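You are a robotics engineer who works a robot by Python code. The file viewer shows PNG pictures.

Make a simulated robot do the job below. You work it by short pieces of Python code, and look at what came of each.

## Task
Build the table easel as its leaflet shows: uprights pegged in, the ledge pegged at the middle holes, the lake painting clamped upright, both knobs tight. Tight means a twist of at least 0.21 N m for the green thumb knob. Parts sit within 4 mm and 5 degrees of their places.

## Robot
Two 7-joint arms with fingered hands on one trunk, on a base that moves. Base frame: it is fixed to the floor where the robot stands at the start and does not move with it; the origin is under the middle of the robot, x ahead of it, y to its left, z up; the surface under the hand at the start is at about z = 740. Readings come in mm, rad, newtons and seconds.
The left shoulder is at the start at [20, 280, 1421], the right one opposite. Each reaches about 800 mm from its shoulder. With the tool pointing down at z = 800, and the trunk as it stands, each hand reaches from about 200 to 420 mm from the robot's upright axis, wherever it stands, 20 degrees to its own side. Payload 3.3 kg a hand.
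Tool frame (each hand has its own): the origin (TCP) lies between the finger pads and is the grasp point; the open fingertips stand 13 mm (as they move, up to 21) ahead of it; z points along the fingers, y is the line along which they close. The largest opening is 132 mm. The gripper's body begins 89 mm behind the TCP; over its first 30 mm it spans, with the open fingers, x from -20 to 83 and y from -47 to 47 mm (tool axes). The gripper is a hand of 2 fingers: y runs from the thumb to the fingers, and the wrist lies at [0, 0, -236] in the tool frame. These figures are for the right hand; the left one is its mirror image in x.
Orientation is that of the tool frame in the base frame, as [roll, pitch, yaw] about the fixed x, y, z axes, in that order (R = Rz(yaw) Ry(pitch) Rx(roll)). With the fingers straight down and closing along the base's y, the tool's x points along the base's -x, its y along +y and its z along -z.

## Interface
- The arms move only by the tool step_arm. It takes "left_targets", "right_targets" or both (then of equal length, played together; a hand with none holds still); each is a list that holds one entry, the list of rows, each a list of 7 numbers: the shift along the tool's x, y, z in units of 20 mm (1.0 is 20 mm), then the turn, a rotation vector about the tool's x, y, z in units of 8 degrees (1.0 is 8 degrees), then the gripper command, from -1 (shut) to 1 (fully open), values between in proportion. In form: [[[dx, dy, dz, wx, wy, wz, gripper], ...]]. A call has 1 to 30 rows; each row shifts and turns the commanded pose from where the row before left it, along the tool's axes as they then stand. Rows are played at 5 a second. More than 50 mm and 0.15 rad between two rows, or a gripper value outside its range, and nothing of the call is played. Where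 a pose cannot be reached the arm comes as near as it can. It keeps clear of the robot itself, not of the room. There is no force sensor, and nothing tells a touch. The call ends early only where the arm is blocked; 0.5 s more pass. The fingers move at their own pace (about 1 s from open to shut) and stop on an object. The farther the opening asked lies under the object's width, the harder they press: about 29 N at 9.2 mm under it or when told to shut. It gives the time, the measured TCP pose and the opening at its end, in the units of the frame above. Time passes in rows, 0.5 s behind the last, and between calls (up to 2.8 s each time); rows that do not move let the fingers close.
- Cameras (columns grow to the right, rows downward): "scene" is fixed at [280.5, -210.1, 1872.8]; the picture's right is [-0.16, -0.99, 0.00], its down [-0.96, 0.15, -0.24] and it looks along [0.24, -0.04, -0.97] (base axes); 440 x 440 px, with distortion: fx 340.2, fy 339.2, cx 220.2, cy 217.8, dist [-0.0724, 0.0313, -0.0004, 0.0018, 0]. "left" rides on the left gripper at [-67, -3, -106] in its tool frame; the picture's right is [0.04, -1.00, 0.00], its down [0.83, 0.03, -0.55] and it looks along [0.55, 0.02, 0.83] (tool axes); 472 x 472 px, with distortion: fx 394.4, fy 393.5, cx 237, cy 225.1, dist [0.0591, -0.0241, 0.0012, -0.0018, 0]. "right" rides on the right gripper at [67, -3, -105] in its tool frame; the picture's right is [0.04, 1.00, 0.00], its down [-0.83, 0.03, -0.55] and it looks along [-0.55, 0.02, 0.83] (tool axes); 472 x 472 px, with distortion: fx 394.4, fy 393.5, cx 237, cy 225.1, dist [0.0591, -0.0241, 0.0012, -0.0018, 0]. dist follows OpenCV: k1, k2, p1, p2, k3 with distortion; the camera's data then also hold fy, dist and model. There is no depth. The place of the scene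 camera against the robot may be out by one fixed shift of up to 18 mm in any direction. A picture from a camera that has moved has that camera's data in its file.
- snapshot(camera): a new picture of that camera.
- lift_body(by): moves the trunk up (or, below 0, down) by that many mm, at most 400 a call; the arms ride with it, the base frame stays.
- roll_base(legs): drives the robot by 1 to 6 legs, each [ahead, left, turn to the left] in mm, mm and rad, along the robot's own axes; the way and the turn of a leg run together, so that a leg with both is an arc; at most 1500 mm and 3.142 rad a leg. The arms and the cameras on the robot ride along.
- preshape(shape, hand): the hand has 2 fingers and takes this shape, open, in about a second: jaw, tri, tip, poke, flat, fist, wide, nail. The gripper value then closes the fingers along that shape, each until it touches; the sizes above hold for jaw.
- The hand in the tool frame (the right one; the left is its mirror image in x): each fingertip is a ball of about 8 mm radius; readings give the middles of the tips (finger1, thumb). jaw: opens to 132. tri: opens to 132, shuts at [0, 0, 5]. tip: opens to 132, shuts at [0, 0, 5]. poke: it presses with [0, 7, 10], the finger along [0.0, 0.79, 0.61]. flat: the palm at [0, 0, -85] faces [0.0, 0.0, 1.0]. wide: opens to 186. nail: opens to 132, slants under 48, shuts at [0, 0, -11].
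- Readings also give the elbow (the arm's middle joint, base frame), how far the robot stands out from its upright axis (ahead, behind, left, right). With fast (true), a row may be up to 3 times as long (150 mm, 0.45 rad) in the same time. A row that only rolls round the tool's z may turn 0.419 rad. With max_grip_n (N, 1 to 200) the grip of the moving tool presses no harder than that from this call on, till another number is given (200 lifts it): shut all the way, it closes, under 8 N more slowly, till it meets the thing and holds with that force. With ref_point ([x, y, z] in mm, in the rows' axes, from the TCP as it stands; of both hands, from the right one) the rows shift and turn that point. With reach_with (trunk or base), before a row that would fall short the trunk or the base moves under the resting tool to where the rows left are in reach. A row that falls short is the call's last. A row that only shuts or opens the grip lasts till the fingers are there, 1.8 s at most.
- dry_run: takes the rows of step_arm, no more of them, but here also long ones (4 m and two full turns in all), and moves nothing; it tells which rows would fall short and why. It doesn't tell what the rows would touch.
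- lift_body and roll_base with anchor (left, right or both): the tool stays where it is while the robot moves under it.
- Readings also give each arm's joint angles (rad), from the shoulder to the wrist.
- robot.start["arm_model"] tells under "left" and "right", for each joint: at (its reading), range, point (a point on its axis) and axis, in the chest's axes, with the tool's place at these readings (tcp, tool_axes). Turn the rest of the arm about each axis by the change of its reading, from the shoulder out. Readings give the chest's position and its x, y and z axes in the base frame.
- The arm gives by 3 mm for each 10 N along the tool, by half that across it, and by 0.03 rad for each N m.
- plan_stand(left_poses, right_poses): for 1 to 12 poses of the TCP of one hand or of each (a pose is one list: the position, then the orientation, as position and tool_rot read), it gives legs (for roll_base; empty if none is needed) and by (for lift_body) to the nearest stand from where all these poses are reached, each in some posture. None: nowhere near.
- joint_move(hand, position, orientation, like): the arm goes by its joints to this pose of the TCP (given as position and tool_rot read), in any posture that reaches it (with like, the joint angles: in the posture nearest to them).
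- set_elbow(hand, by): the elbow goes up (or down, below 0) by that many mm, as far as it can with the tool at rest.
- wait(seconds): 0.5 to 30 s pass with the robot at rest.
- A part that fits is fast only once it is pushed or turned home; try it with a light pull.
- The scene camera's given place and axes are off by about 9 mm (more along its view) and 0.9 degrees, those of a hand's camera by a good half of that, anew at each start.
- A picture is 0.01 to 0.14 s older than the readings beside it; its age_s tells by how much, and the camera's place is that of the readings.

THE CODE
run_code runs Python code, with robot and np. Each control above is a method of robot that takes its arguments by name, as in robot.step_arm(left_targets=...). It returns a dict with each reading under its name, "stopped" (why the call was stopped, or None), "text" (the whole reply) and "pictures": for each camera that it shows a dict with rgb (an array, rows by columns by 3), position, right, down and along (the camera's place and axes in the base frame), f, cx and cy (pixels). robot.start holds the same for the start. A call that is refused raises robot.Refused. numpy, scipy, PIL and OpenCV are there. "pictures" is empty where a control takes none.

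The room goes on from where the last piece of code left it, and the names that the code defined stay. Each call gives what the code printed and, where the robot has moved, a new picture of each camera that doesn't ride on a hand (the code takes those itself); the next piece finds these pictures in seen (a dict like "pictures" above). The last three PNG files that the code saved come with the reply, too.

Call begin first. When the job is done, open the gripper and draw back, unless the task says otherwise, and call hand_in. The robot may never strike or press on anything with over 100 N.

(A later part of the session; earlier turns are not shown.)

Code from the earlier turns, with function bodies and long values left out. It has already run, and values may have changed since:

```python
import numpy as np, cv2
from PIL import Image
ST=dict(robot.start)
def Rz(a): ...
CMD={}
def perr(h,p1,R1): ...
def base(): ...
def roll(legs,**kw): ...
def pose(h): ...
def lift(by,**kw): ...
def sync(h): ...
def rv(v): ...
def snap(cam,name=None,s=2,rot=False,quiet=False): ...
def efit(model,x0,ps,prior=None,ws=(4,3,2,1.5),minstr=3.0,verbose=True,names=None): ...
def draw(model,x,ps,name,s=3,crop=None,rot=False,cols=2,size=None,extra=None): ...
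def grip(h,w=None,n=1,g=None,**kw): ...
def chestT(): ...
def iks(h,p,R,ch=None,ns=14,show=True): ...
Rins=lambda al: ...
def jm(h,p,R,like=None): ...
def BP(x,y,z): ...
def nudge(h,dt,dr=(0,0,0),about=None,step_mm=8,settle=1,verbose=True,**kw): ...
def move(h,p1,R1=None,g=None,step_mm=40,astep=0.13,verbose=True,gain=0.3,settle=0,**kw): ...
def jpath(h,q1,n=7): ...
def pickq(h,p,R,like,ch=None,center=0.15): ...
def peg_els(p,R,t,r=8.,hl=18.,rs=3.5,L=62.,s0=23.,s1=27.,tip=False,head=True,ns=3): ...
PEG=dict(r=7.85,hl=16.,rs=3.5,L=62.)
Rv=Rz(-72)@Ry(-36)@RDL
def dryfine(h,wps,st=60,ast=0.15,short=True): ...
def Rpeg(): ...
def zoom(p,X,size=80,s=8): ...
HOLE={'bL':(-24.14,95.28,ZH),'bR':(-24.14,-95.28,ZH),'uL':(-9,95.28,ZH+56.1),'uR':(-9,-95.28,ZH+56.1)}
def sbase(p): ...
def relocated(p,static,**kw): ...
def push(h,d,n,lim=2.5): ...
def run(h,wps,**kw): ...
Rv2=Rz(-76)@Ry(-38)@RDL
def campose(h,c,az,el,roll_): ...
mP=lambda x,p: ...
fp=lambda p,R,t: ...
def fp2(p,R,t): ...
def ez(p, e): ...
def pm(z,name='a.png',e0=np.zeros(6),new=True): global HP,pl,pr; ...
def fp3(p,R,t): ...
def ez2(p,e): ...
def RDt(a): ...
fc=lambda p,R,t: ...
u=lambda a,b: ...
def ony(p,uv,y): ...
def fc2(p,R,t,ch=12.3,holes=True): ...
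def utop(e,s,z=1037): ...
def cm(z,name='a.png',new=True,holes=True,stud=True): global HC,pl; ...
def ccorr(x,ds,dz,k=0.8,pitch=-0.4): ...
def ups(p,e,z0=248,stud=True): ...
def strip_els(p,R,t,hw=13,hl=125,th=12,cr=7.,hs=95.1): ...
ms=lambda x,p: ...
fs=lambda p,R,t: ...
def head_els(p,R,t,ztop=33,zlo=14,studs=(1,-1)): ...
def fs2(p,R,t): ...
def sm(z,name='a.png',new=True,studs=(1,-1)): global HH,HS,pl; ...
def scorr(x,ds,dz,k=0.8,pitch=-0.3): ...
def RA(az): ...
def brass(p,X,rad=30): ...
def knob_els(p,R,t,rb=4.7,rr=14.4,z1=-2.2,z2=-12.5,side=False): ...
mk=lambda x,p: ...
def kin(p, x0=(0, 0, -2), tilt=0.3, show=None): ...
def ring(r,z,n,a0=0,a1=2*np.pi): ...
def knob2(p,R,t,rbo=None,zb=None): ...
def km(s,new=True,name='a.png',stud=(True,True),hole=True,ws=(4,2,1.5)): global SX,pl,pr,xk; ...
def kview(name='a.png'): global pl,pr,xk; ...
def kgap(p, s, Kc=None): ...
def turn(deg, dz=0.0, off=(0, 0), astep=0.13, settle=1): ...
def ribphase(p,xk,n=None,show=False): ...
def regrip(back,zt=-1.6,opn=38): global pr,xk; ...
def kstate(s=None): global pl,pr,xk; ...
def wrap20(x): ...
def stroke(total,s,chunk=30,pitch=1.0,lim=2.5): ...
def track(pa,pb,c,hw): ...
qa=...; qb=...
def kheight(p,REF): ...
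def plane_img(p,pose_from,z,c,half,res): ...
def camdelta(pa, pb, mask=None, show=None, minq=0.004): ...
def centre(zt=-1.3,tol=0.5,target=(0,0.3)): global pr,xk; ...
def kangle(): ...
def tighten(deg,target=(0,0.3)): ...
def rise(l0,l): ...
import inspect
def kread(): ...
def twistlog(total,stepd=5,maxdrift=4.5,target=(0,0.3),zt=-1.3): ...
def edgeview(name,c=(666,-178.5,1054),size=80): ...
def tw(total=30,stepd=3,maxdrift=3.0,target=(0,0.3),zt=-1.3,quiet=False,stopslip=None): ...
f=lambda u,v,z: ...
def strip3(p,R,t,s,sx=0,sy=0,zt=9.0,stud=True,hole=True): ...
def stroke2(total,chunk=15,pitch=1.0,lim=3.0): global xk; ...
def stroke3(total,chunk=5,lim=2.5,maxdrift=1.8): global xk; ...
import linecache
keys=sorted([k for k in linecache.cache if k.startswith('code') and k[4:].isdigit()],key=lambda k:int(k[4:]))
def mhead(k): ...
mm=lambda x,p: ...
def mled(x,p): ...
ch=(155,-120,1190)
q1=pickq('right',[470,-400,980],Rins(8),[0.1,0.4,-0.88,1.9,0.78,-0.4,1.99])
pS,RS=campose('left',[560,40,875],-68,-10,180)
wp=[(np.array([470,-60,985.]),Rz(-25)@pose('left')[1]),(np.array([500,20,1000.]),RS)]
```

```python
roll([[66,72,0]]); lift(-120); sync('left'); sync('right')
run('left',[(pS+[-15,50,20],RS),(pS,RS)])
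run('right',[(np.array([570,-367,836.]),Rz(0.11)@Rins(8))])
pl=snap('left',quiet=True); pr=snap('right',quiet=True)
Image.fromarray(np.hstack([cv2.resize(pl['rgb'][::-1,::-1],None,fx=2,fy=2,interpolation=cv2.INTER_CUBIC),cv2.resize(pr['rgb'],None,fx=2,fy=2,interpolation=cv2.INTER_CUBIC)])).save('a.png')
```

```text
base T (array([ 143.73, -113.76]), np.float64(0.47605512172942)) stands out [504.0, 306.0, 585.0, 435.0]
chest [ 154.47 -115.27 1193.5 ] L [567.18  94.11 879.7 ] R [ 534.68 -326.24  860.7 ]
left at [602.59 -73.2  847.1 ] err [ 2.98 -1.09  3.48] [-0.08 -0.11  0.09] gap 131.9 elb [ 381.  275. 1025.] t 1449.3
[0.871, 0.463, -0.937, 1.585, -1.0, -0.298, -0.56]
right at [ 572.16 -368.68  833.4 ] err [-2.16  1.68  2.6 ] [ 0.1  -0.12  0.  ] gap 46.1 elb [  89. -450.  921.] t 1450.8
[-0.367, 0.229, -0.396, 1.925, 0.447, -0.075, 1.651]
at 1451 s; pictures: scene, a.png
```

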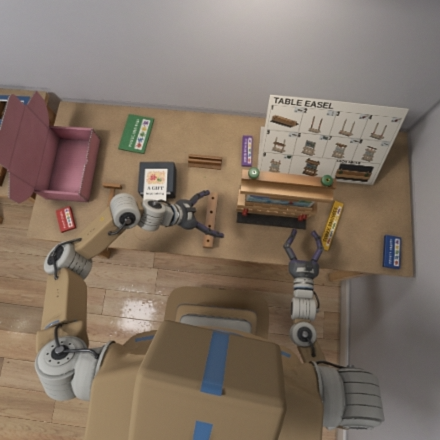

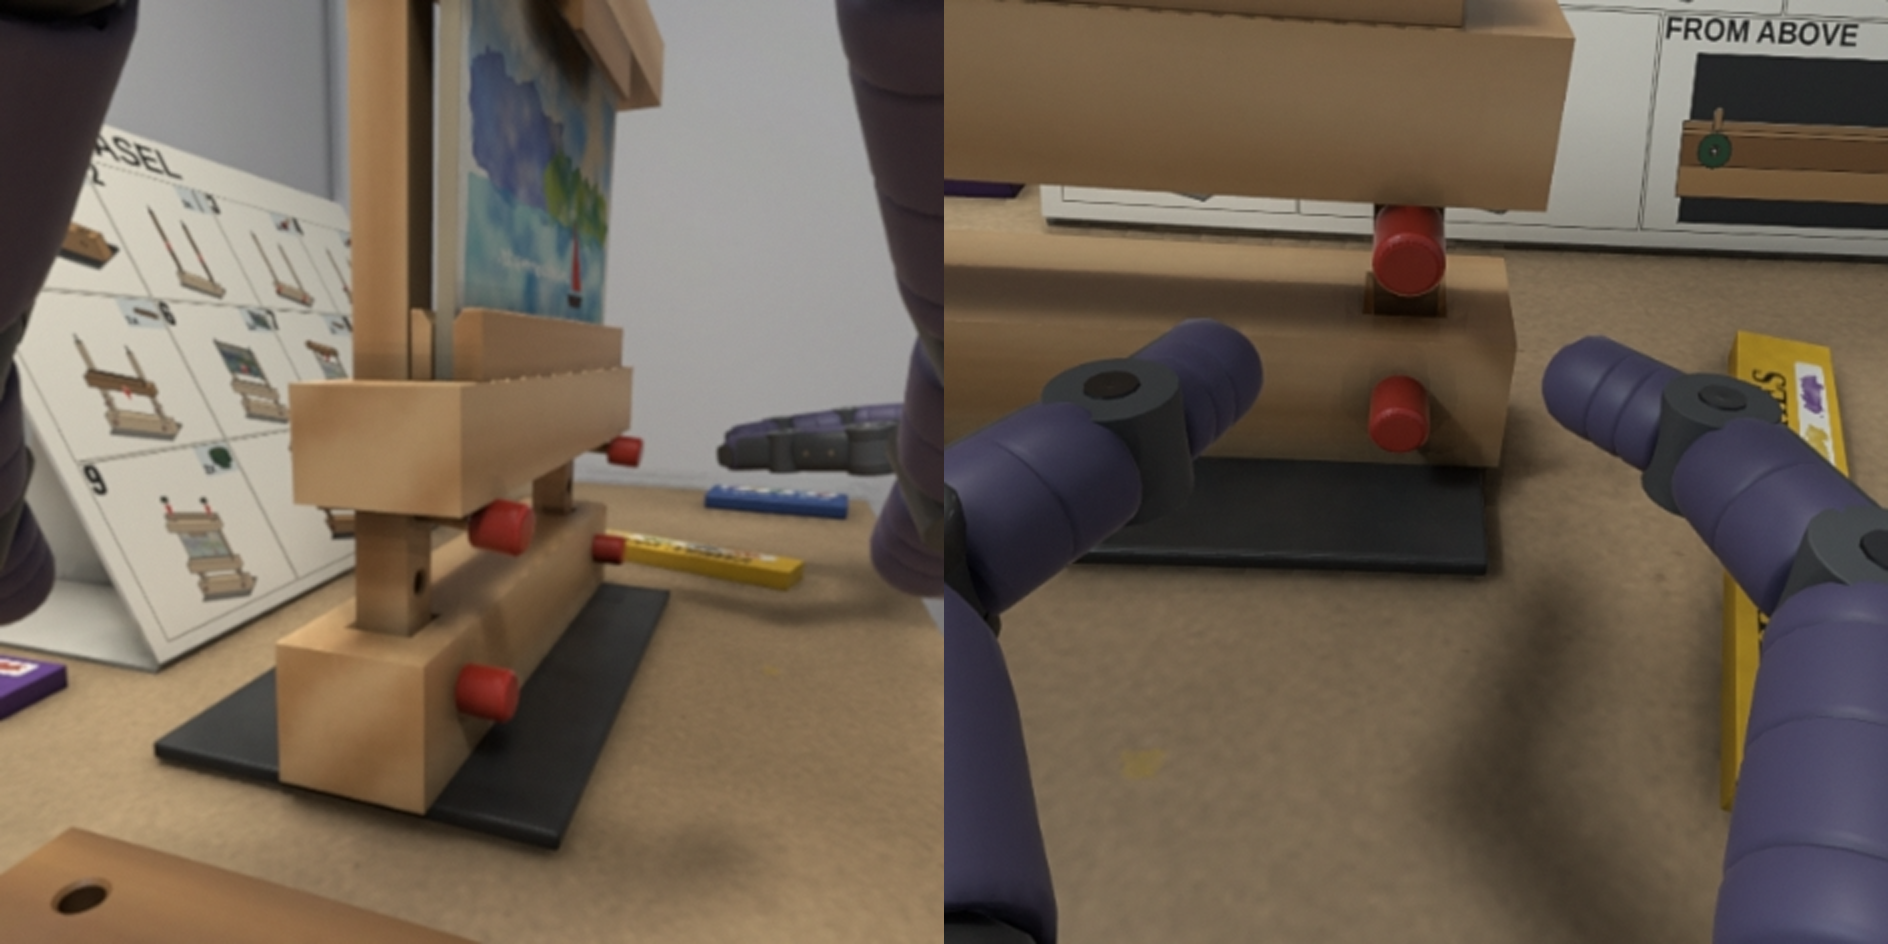

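```python
def mpegU(k,x,p,shaft=True):
    R=rv(np.radians([0,x[3],x[4]]))@Rpeg(); t=BP(*HOLE[k])+[0,x[1],x[2]]-R[:,2]*(16+x[0])
    return peg_els(p,R,t,s1=0,**PEG)
def pegstate(g0=(23,23),new=True,name='a.png',ks=('uL','uR'),full=True):
    global pl,pr,qa,qb
    if new: pl=snap('left',quiet=True); pr=snap('right',quiet=True)
    qa=relocated(pr,sbase); qb=relocated(pl,sbase); print('cam shifts',qa['position']-pr['position'],qb['position']-pl['position'])
    xl_=efit(mled,[-1,0,-2,0,0,0],[qa,qb],prior=[2,2,3,1,1.5,1],ws=(4,2,1.5),verbose=False); print('ledge',xl_)
    res={}
    for k,g in zip(ks,g0):
        m=lambda x,p: mpegU(k,x,p)[:(4 if full else 3)]
        res[k]=efit(m,[g,0,0,-3,0],[qa,qb],prior=[3,1,0.5,2,1.5],verbose=False); print(k,res[k])
    mm=lambda x,p: mled(xl_,p)+sum([mpegU(k,res[k],p) for k in res],[])
    ims=[]
    for p,k in ((qb,'uL'),(qb,'uR'),(qa,'uR' if pose('right')[0][1]<-272 else 'uL')):
        draw(mm,None,[p],name,s=6,cols=1,crop=BP(-28,HOLE[k][1],830),size=100,rot=(p['cam']=='left')); ims.append(np.array(Image.open(name)))
    Image.fromarray(np.hstack(ims)).save(name); return xl_,res
xl_,res=pegstate(new=False)
```

```text
cam shifts [0.15 0.82 0.02] [1.35 0.15 1.22]
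ledge [-1.09  0.12 -3.04  0.04  1.54 -0.28]
uL [22.21 -0.46 -0.39 -7.17  1.13]
uR [21.58  0.59 -0.45 -6.36  1.47]
at 1451 s; pictures: a.png
```

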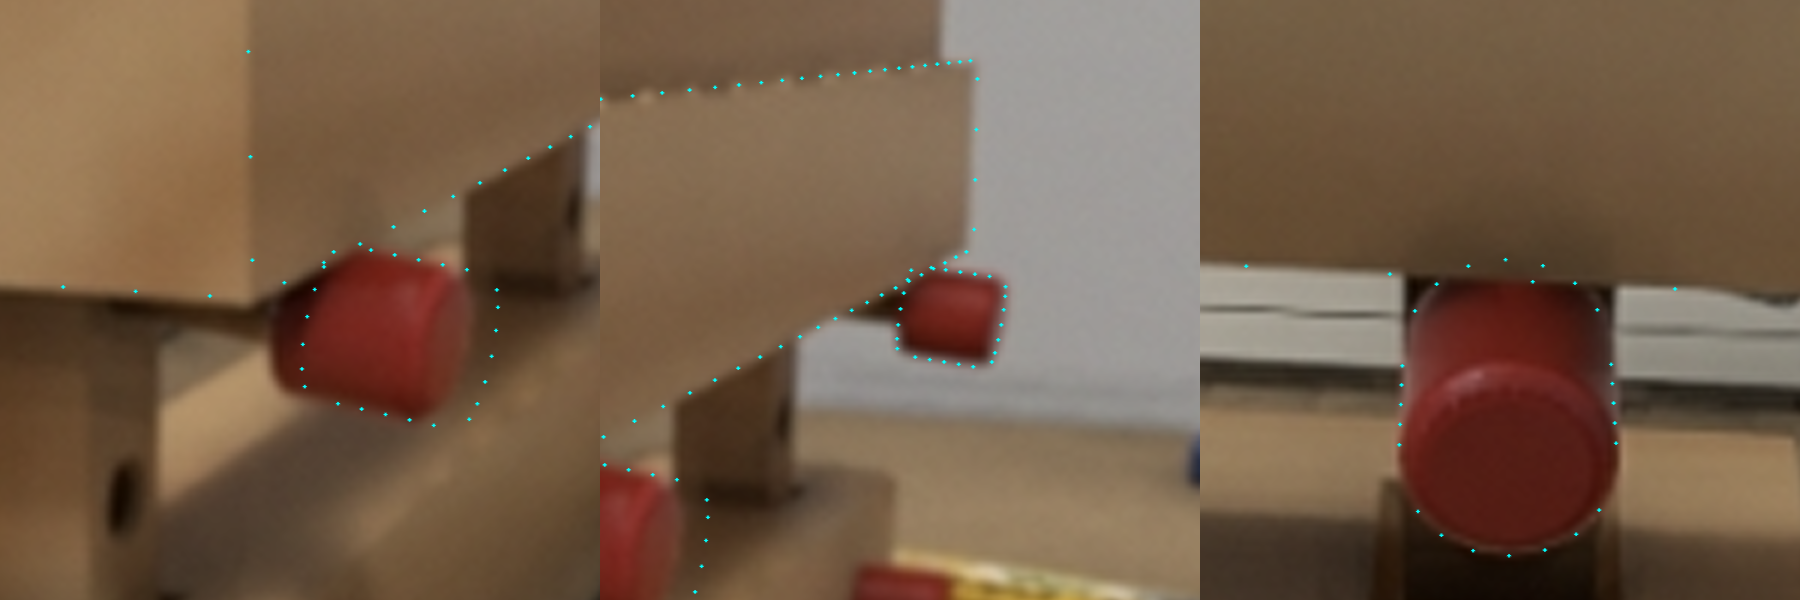

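```python
RPU=Rz(0.11)@Rins(8)
def tipat(X,side=1): return np.array(X)-RPU@[0,side*7.5,5]
def ballnow(side=1):
    t,R=pr['tcp']; sh=qa['position']-pr['position']; return t+sh+R@[0,side*8.5,5]
grip('right',g=-1,n=2,max_grip_n=10)
B0=BP(-46.4-8.3-6,HOLE['uR'][1]+0.6,822.8)
move('right',tipat(B0),RPU,step_mm=12,gain=0.5,settle=1); move('right',tipat(B0),RPU,step_mm=5,gain=0.3,settle=1)
xl_,res=pegstate(g0=(19.5,21.6)); print('ball minus goal',ballnow()-B0, ST['right_fingertips'])
Image.fromarray(np.hstack([zoom(pl,BP(-45,-95,828),80,10)[::-1,::-1],zoom(pr,BP(-45,-95,828),200,4)])).save('b.png')
```

```text
right gap 0.3 [[0.1, 5.6, 4.8], [0.0, -7.2, 4.0]] pos [ 571.61 -367.79  833.  ]
right at [ 604.37 -359.44  822.3 ] err [ 0.97 -0.29  1.2 ] [ 0.08 -0.01 -0.05] gap 0.3 elb [ 120. -439.  909.] t 1454.5
right at [ 605.01 -359.89  824.6 ] err [ 0.33  0.16 -1.1 ] [ 0.09 -0.12 -0.05] gap 0.3 elb [ 123. -439.  908.] t 1455.1
cam shifts [ 1.87  0.76 -0.71] [1.23 0.23 1.26]
ledge [-1.16  0.28 -3.02  0.07  1.32 -0.21]
uL [19.4  -0.4  -0.27 -6.93 -0.01]
uR [21.45  0.66 -0.17 -5.83  1.17]
ball minus goal [ 1.55 -0.4   0.4 ] [[0.1, 5.6, 4.8], [0.0, -7.2, 4.0]]
at 1455 s; pictures: scene, a.png, b.png
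```

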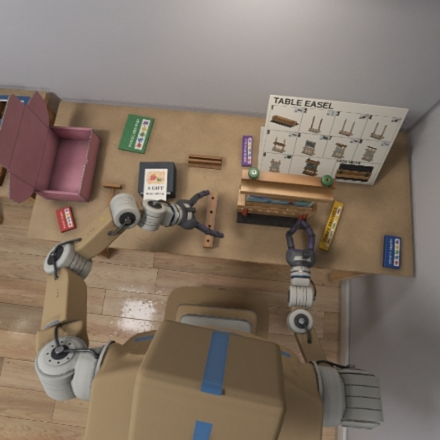

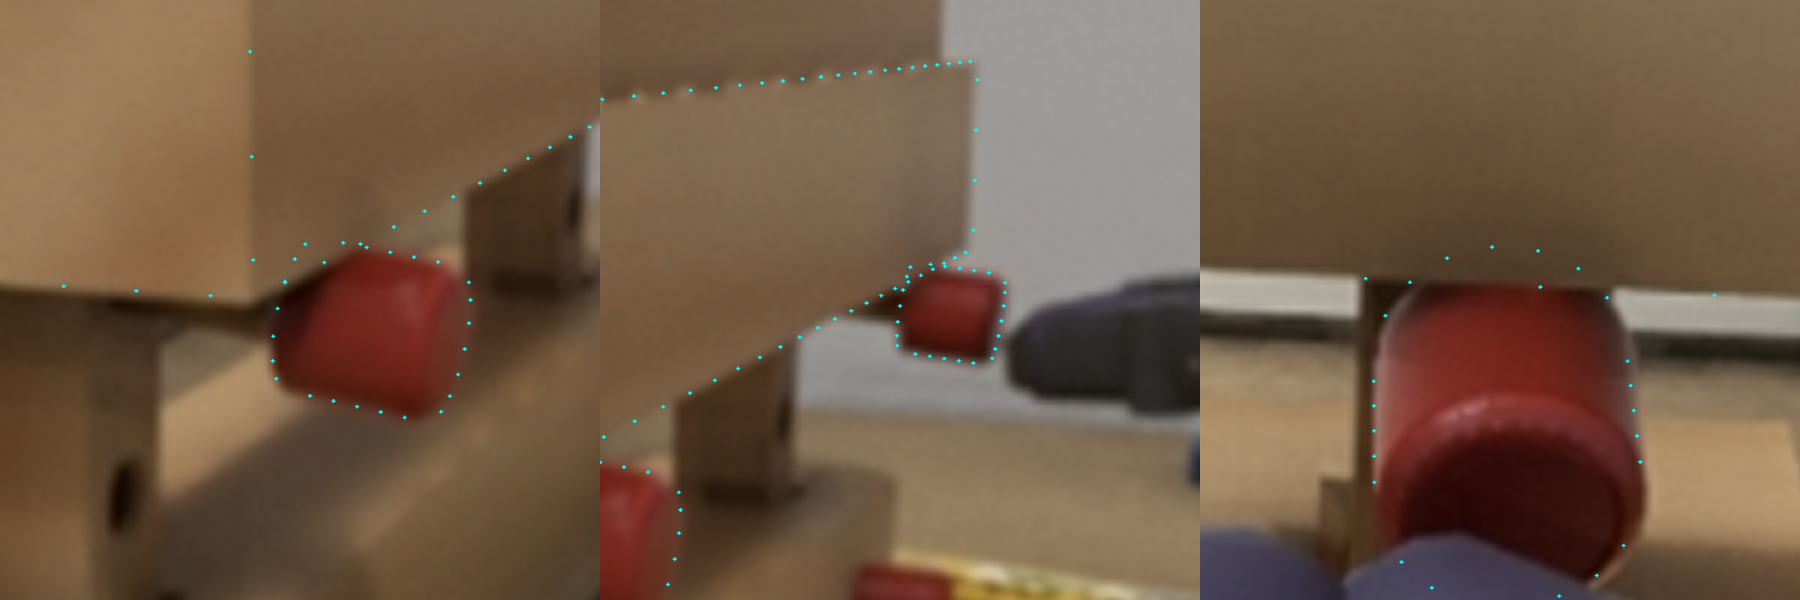

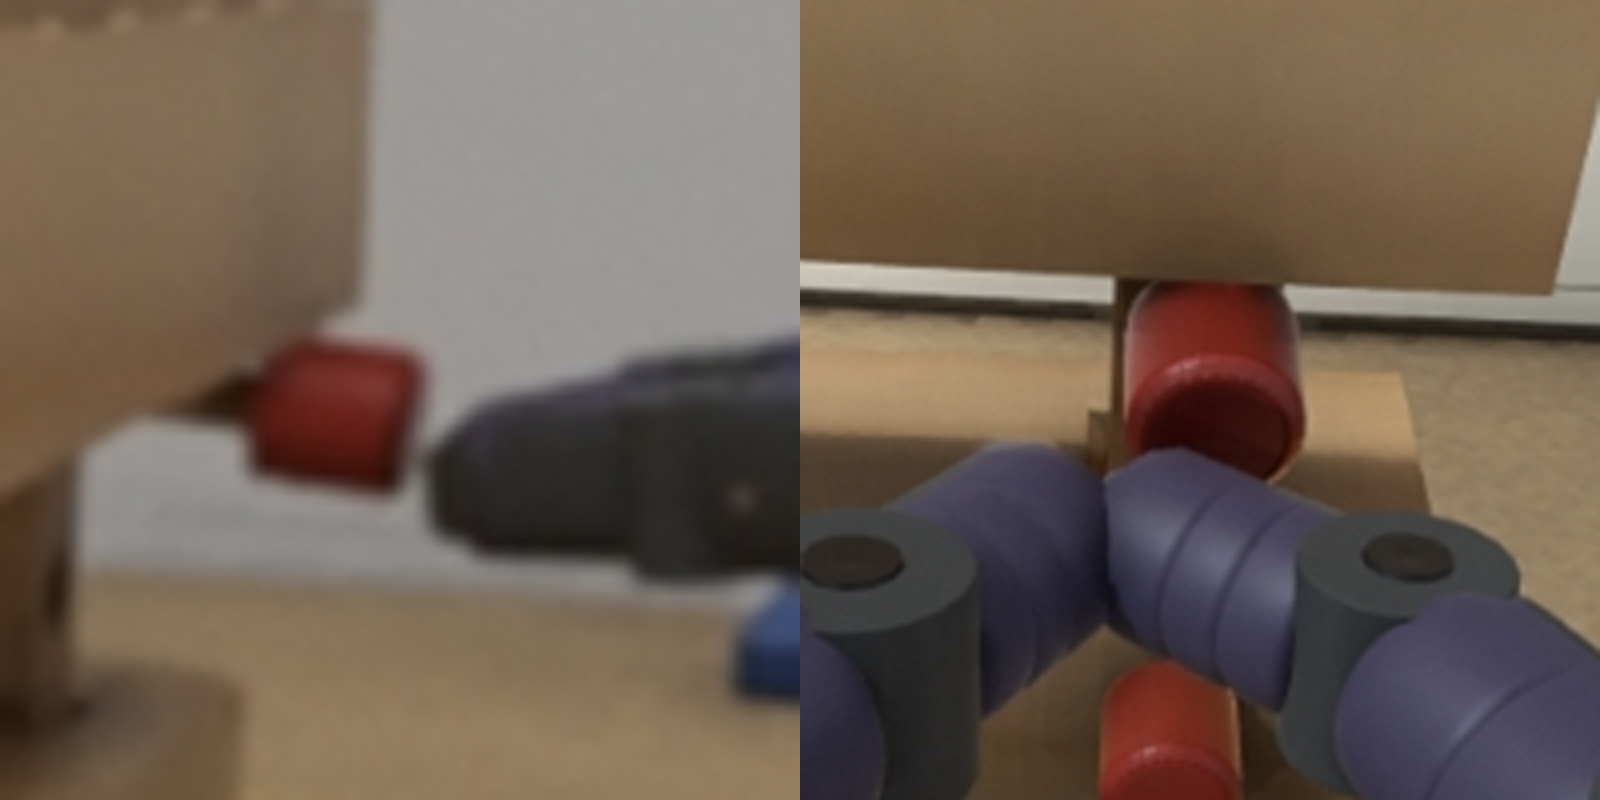

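```python
nudge('right',[0,-2.2,1.5],verbose=False)
print(perr('right',*CMD['right'])[0])
ok=push('right',[2.2,0,0.3],7,lim=4.5); print(ok)
xl_,res=pegstate(g0=(19.5,11),full=False); print('ball',ballnow()-BP(0,HOLE['uR'][1],0))
Image.fromarray(np.hstack([zoom(pl,BP(-35,-95,828),80,10)[::-1,::-1],zoom(pr,BP(-35,-95,828),200,4)])).save('b.png')
```

```text
[ 0.07 -0.68  0.03]
pos [ 607.65 -360.13  826.3 ] lag [-0.21 -1.86 -0.67] gap 0.3
pos [ 610.41 -361.16  826.6 ] lag [-0.77 -0.82 -0.67] gap 0.3
pos [ 611.02 -361.51  826.9 ] lag [ 0.82 -0.47 -0.67] gap 0.3
pos [ 610.87 -361.34  826.2 ] lag [ 3.17 -0.64  0.33] gap 0.3
pos [ 611.53 -361.48  827.5 ] lag [ 4.71 -0.5  -0.67] gap 0.3
False
cam shifts [1.36 0.02 0.03] [1.23 0.02 1.2 ]
ledge [ 1.1   0.56 -2.41  0.    2.76 -0.41]
uL [18.4  -0.48 -0.04 -4.86  0.49]
uR [16.21  0.95  0.12 -3.63  0.04]
ball [-53.17  -2.26 826.83]
at 1459 s; pictures: scene, a.png, b.png
```

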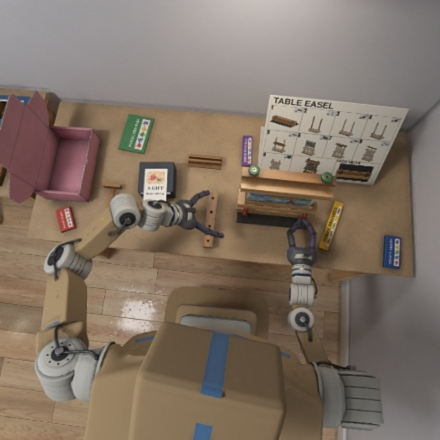

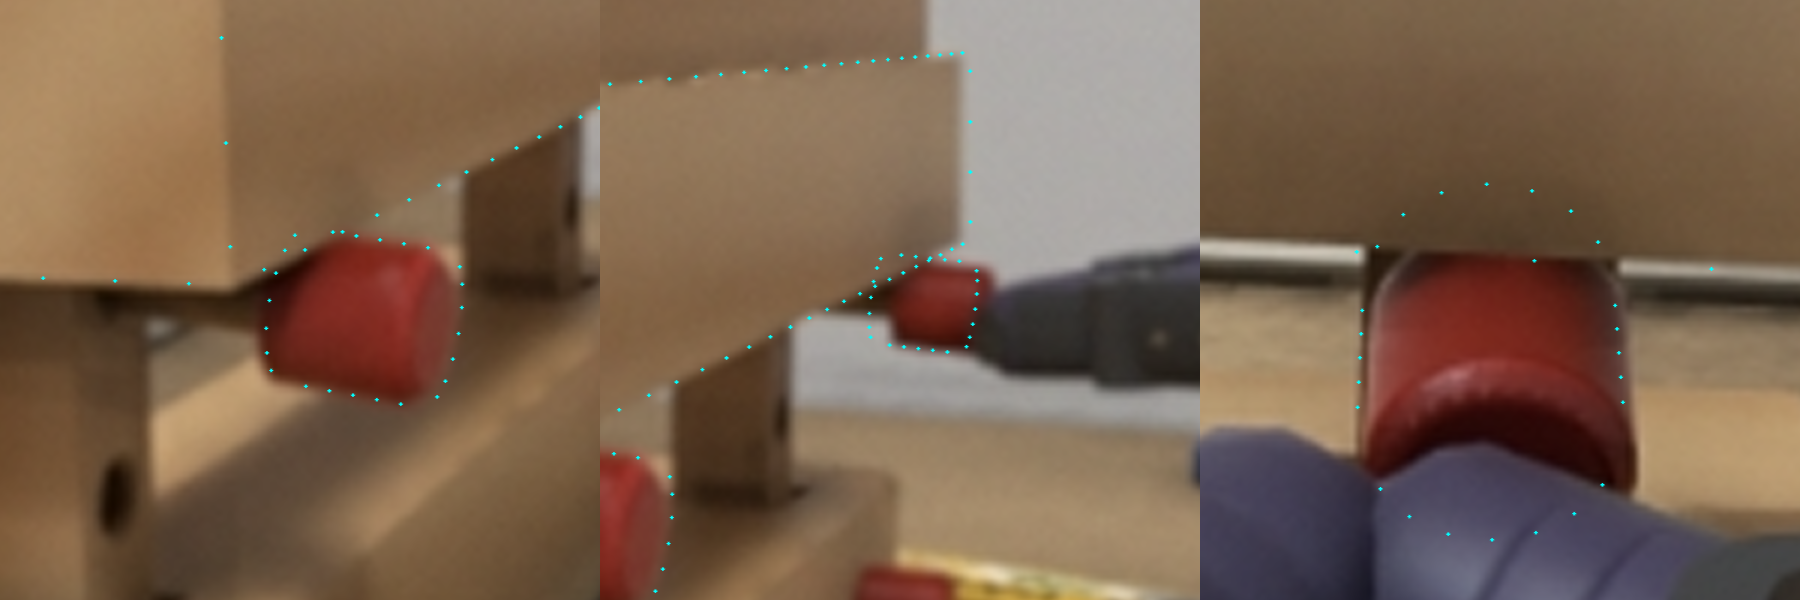

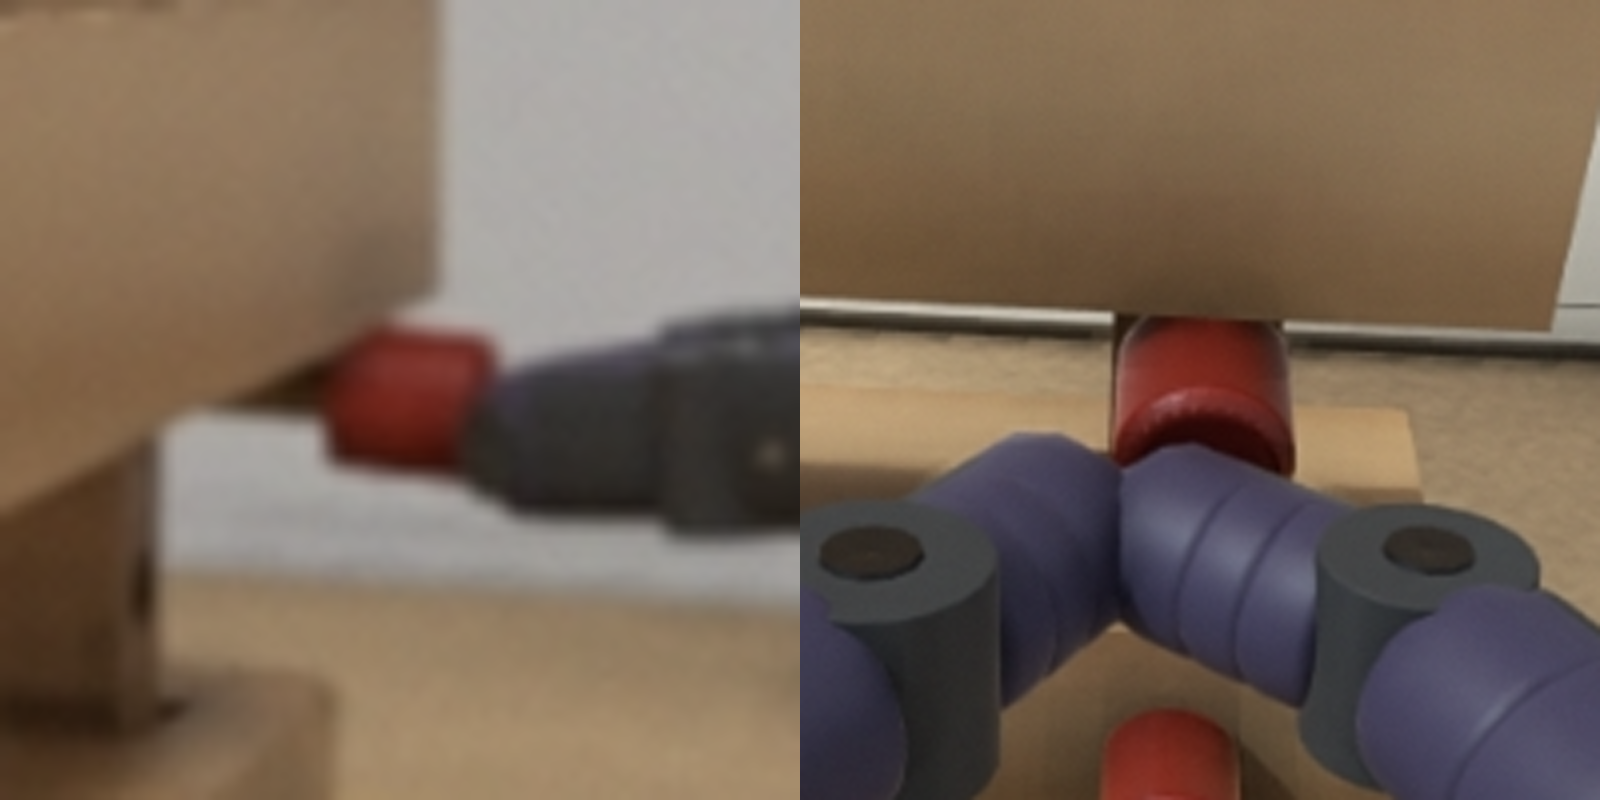

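```python
nudge('right',[-1.5,0,0],verbose=False); print(pose('right')[0],perr('right',*CMD['right'])[0])
for i in range(3):
    nudge('right',[0,0,1.0],verbose=False); print(pose('right')[0],perr('right',*CMD['right'])[0])
xl_,res=pegstate(g0=(18.5,18),full=False); print('ball',ballnow()-BP(0,HOLE['uR'][1],0))
Image.fromarray(np.hstack([zoom(pl,BP(-35,-95,828),80,10)[::-1,::-1],zoom(pr,BP(-35,-95,828),200,4)])).save('b.png')
```

```text
[ 611.4  -361.41  827.2 ] [ 3.33 -0.57 -0.37]
[ 611.5  -361.38  827.5 ] [ 3.24 -0.6   0.33]
[ 611.48 -361.29  827.7 ] [ 3.26 -0.69  1.13]
[ 613.01 -360.05  829.2 ] [ 1.73 -1.93  0.63]
cam shifts [ 1.38 -0.62 -0.38] [1.29 0.05 1.21]
ledge [ 0.57  0.6  -2.32 -0.06  2.84 -0.6 ]
uL [18.43 -0.5  -0.12 -4.66  0.48]
uR [14.83  0.69  0.04 -3.83 -0.03]
ball [-51.65  -1.46 828.11]
at 1461 s; pictures: scene, a.png, b.png
```

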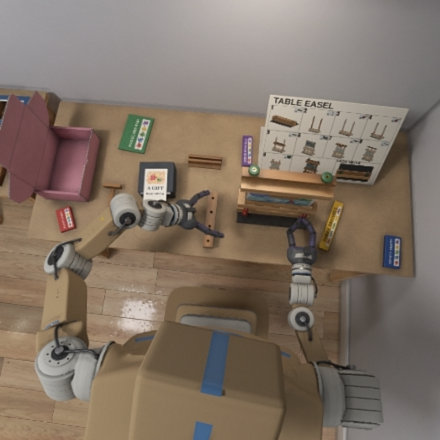

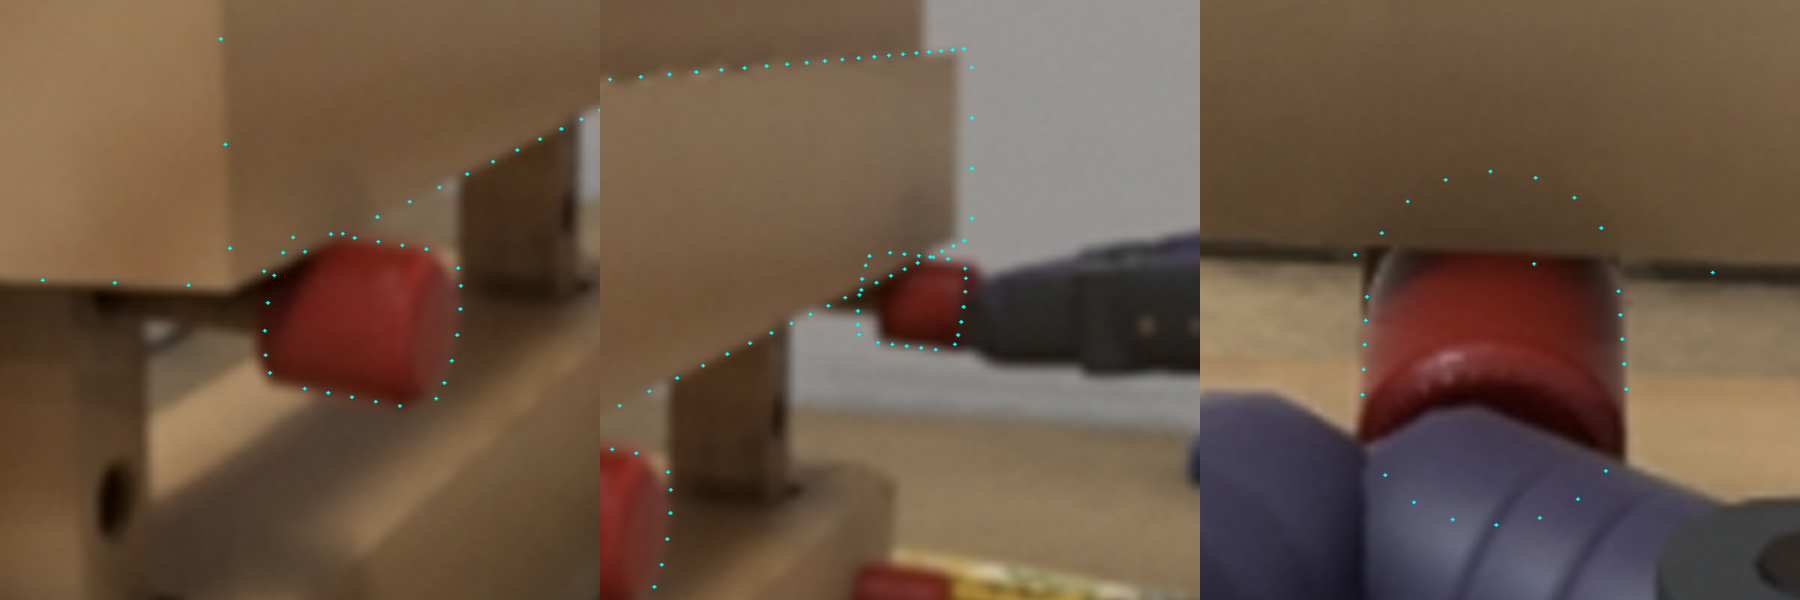

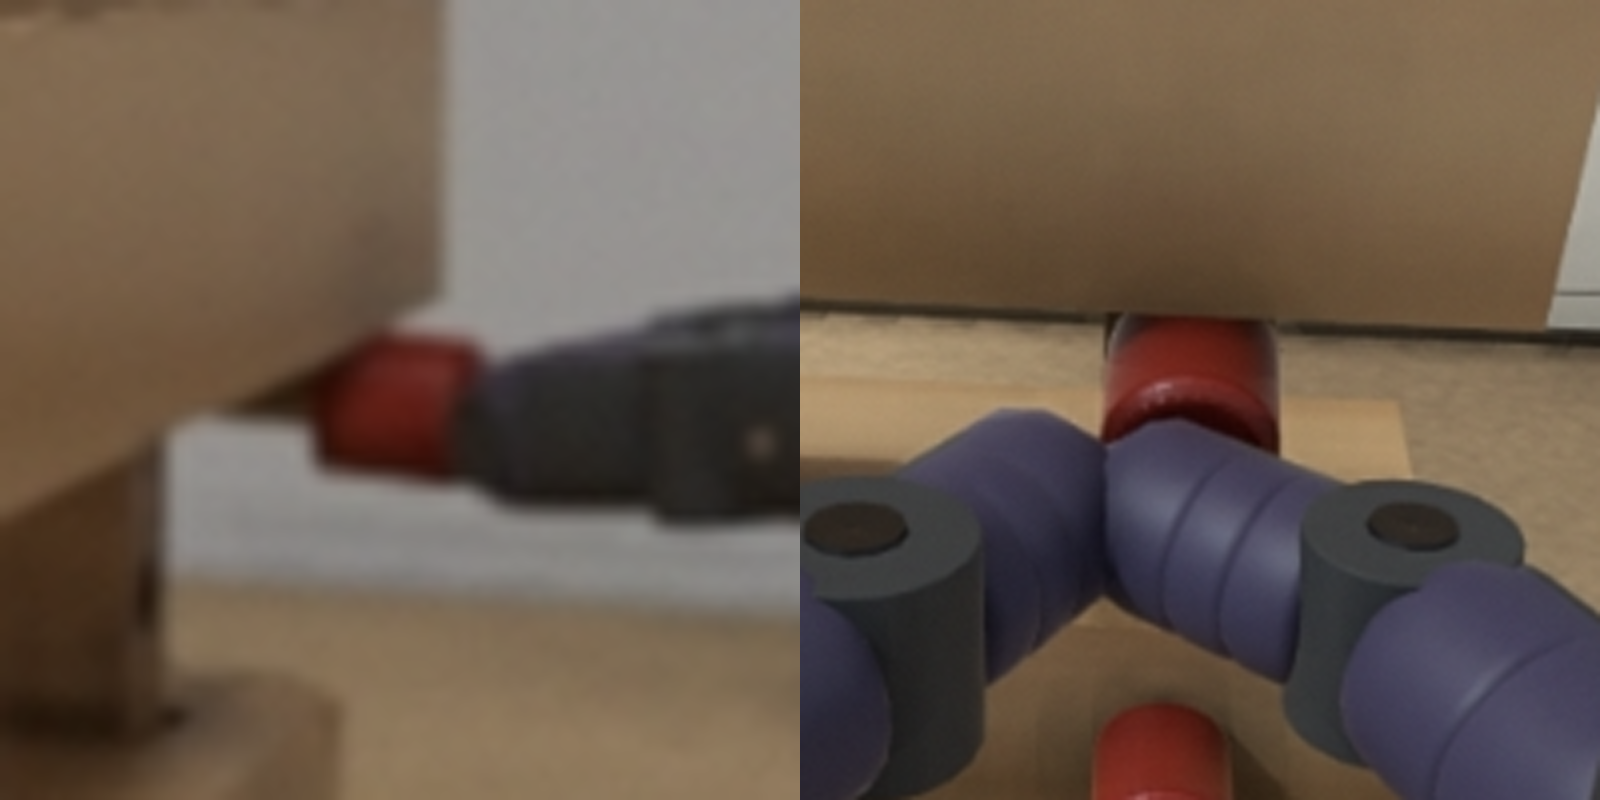

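```python
nudge('right',[-10,0,0],verbose=False); sync('right')
grip('right',32,n=2,max_grip_n=20)
xl_,res=pegstate(g0=(18.5,19))
def headpt(k,x,s):  # point on the peg's axis, s mm inside the head's end face
    R=rv(np.radians([0,x[3],x[4]]))@Rpeg(); return BP(*HOLE[k])+[0,x[1],x[2]]-R[:,2]*(16+x[0]-s)
def midnow():
    t,R=pr['tcp']; return t+qa['position']-pr['position']+R@[0,0,4.4]
G=headpt('uR',res['uR'],5.5)+[0,0,-1.0]; print(G,midnow())
d=G-midnow(); nudge('right',[0,d[1],d[2]],step_mm=4,verbose=False); nudge('right',[d[0],0,0],step_mm=5)
xl_,res=pegstate(g0=(res['uL'][0],res['uR'][0])); print('goal minus fingers',G-midnow())
Image.fromarray(np.hstack([zoom(pl,BP(-35,-95,828),80,10)[::-1,::-1],zoom(pr,BP(-35,-95,828),200,4)])).save('b.png')
```

```text
right gap 31.4 [[0.4, 24.2, 4.8], [0.1, -26.1, 5.2]] pos [ 604.86 -361.69  830.  ]
cam shifts [1.19 0.29 0.27] [1.19 0.07 1.29]
ledge [-1.75  0.43 -2.49 -0.19  1.13 -0.47]
uL [19.86 -0.28 -0.31 -6.42 -0.84]
uR [20.    0.64 -0.27 -5.76  0.02]
[ 631.66 -367.15  826.04] [ 610.41 -361.4   829.65]
right at [ 626.6  -366.08  826.1 ] err [-0.71 -1.31  0.39] [0.01 0.   0.06] gap 31.4 elb [ 135. -444.  906.] t 1464.8
cam shifts [ 0.85 -0.82  0.21] [1.12 0.02 1.35]
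ledge [-1.35  0.35 -2.67 -0.14  1.44 -0.33]
uL [19.95 -0.19 -0.3  -6.38 -1.07]
uR [19.29 -0.07 -0.48 -7.1  -1.23]
goal minus fingers [-0.15 -0.24  0.35]
at 1465 s; pictures: scene, a.png, b.png
```

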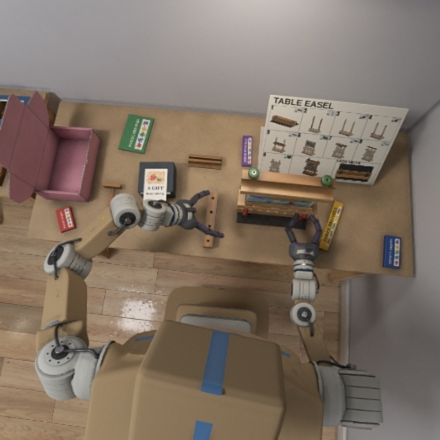

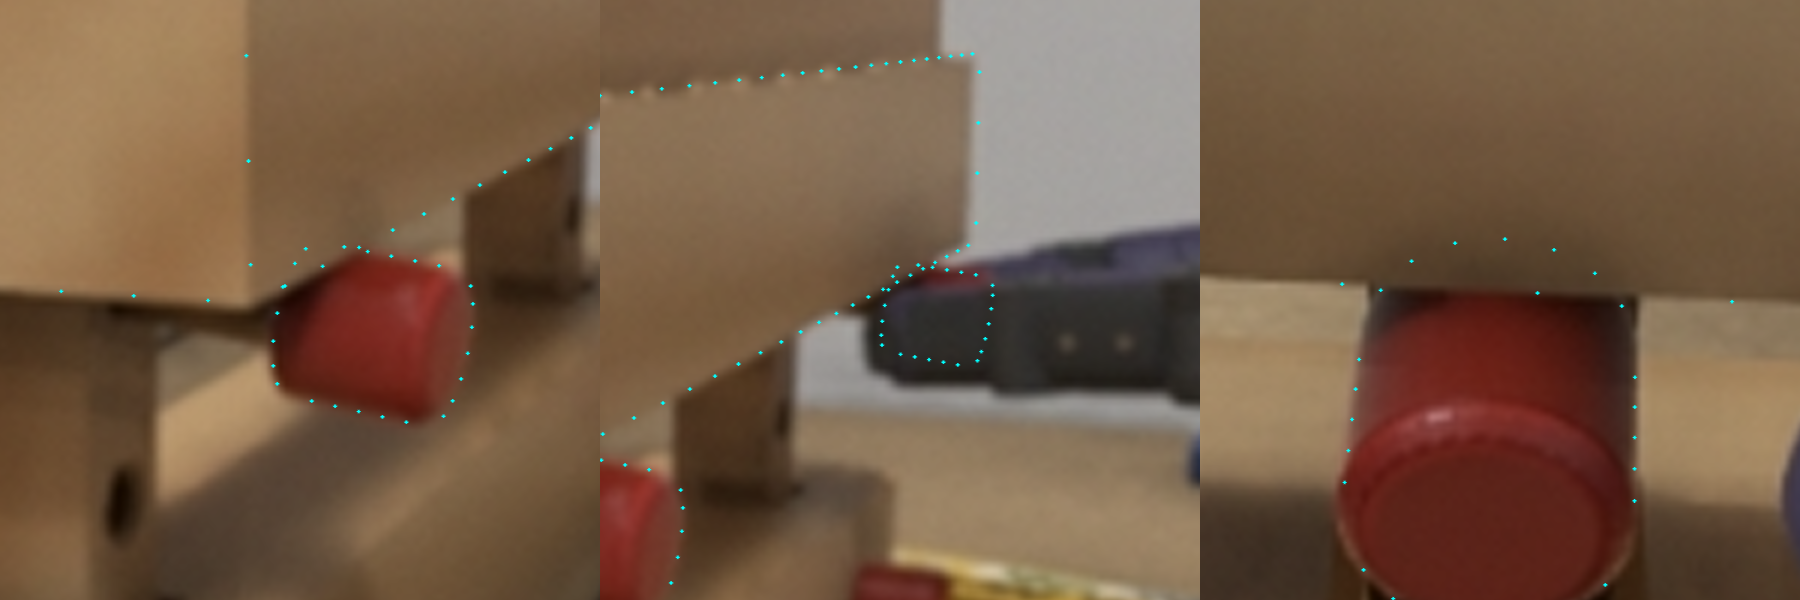

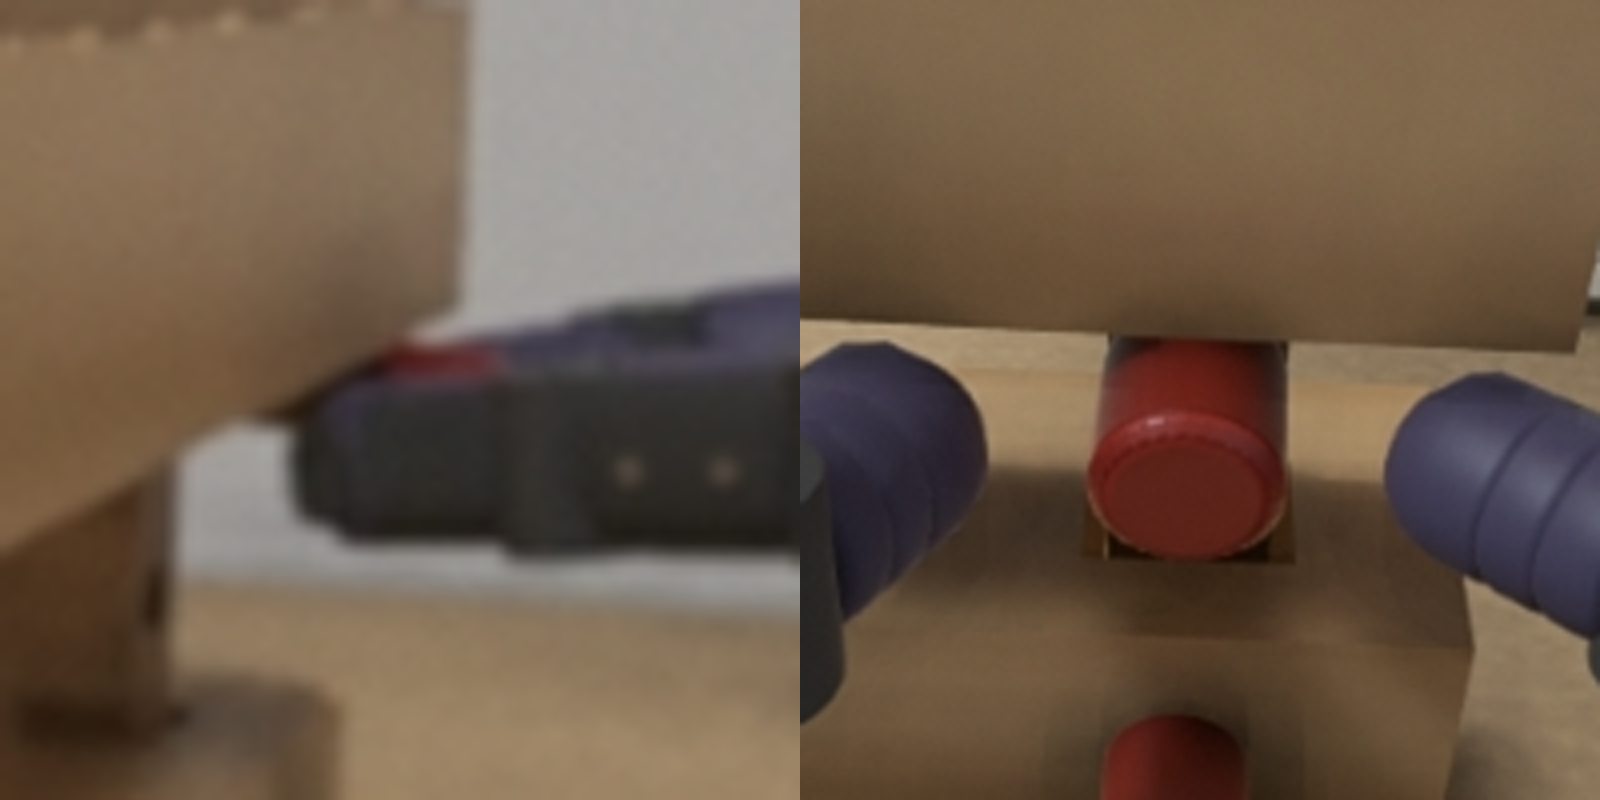

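```python
grip('right',g=-1,n=2,max_grip_n=16)
for i in range(2):
    nudge('right',[0,0,1.25],verbose=False); print(pose('right')[0],perr('right',*CMD['right'])[0])
e0=perr('right',*CMD['right'])[0][0]
ok=push('right',[2.0,0,0.1],5,lim=e0+3.5); print(ok)
xl_,res=pegstate(g0=(res['uL'][0],res['uR'][0]-8),full=False); print('fingers',midnow()-BP(0,HOLE['uR'][1],0))
Image.fromarray(np.hstack([zoom(pl,BP(-35,-95,828),80,10)[::-1,::-1],zoom(pr,BP(-35,-95,828),200,4)])).save('b.png')
```

```text
right gap 12.2 [[-0.9, 12.5, 5.3], [0.2, -12.6, 4.3]] pos [ 626.82 -366.13  825.9 ]
[ 626.72 -366.15  826.1 ] [-0.83 -1.24  1.64]
[ 626.6  -367.63  826.9 ] [-0.71  0.24  2.09]
pos [ 628.7  -368.94  827.9 ] lag [-0.81  1.55  1.19] gap 12.2
pos [ 630.45 -367.34  826.9 ] lag [-0.56 -0.05  2.29] gap 12.3
pos [ 629.62 -366.94  827.3 ] lag [ 2.27 -0.46  1.99] gap 12.3
pos [ 630.07 -366.3   826.9 ] lag [ 3.82 -1.09  2.49] gap 12.3
False
cam shifts [ 2.05 -0.58  1.04] [ 1.08 -0.03  1.32]
ledge [ 1.54  0.06 -2.18 -0.09  2.26 -0.1 ]
uL [18.53 -0.5  -0.05 -4.75  0.47]
uR [13.22  0.1  -0.75 -6.35 -0.37]
fingers [-34.52   0.83 827.31]
at 1469 s; pictures: scene, a.png, b.png
```

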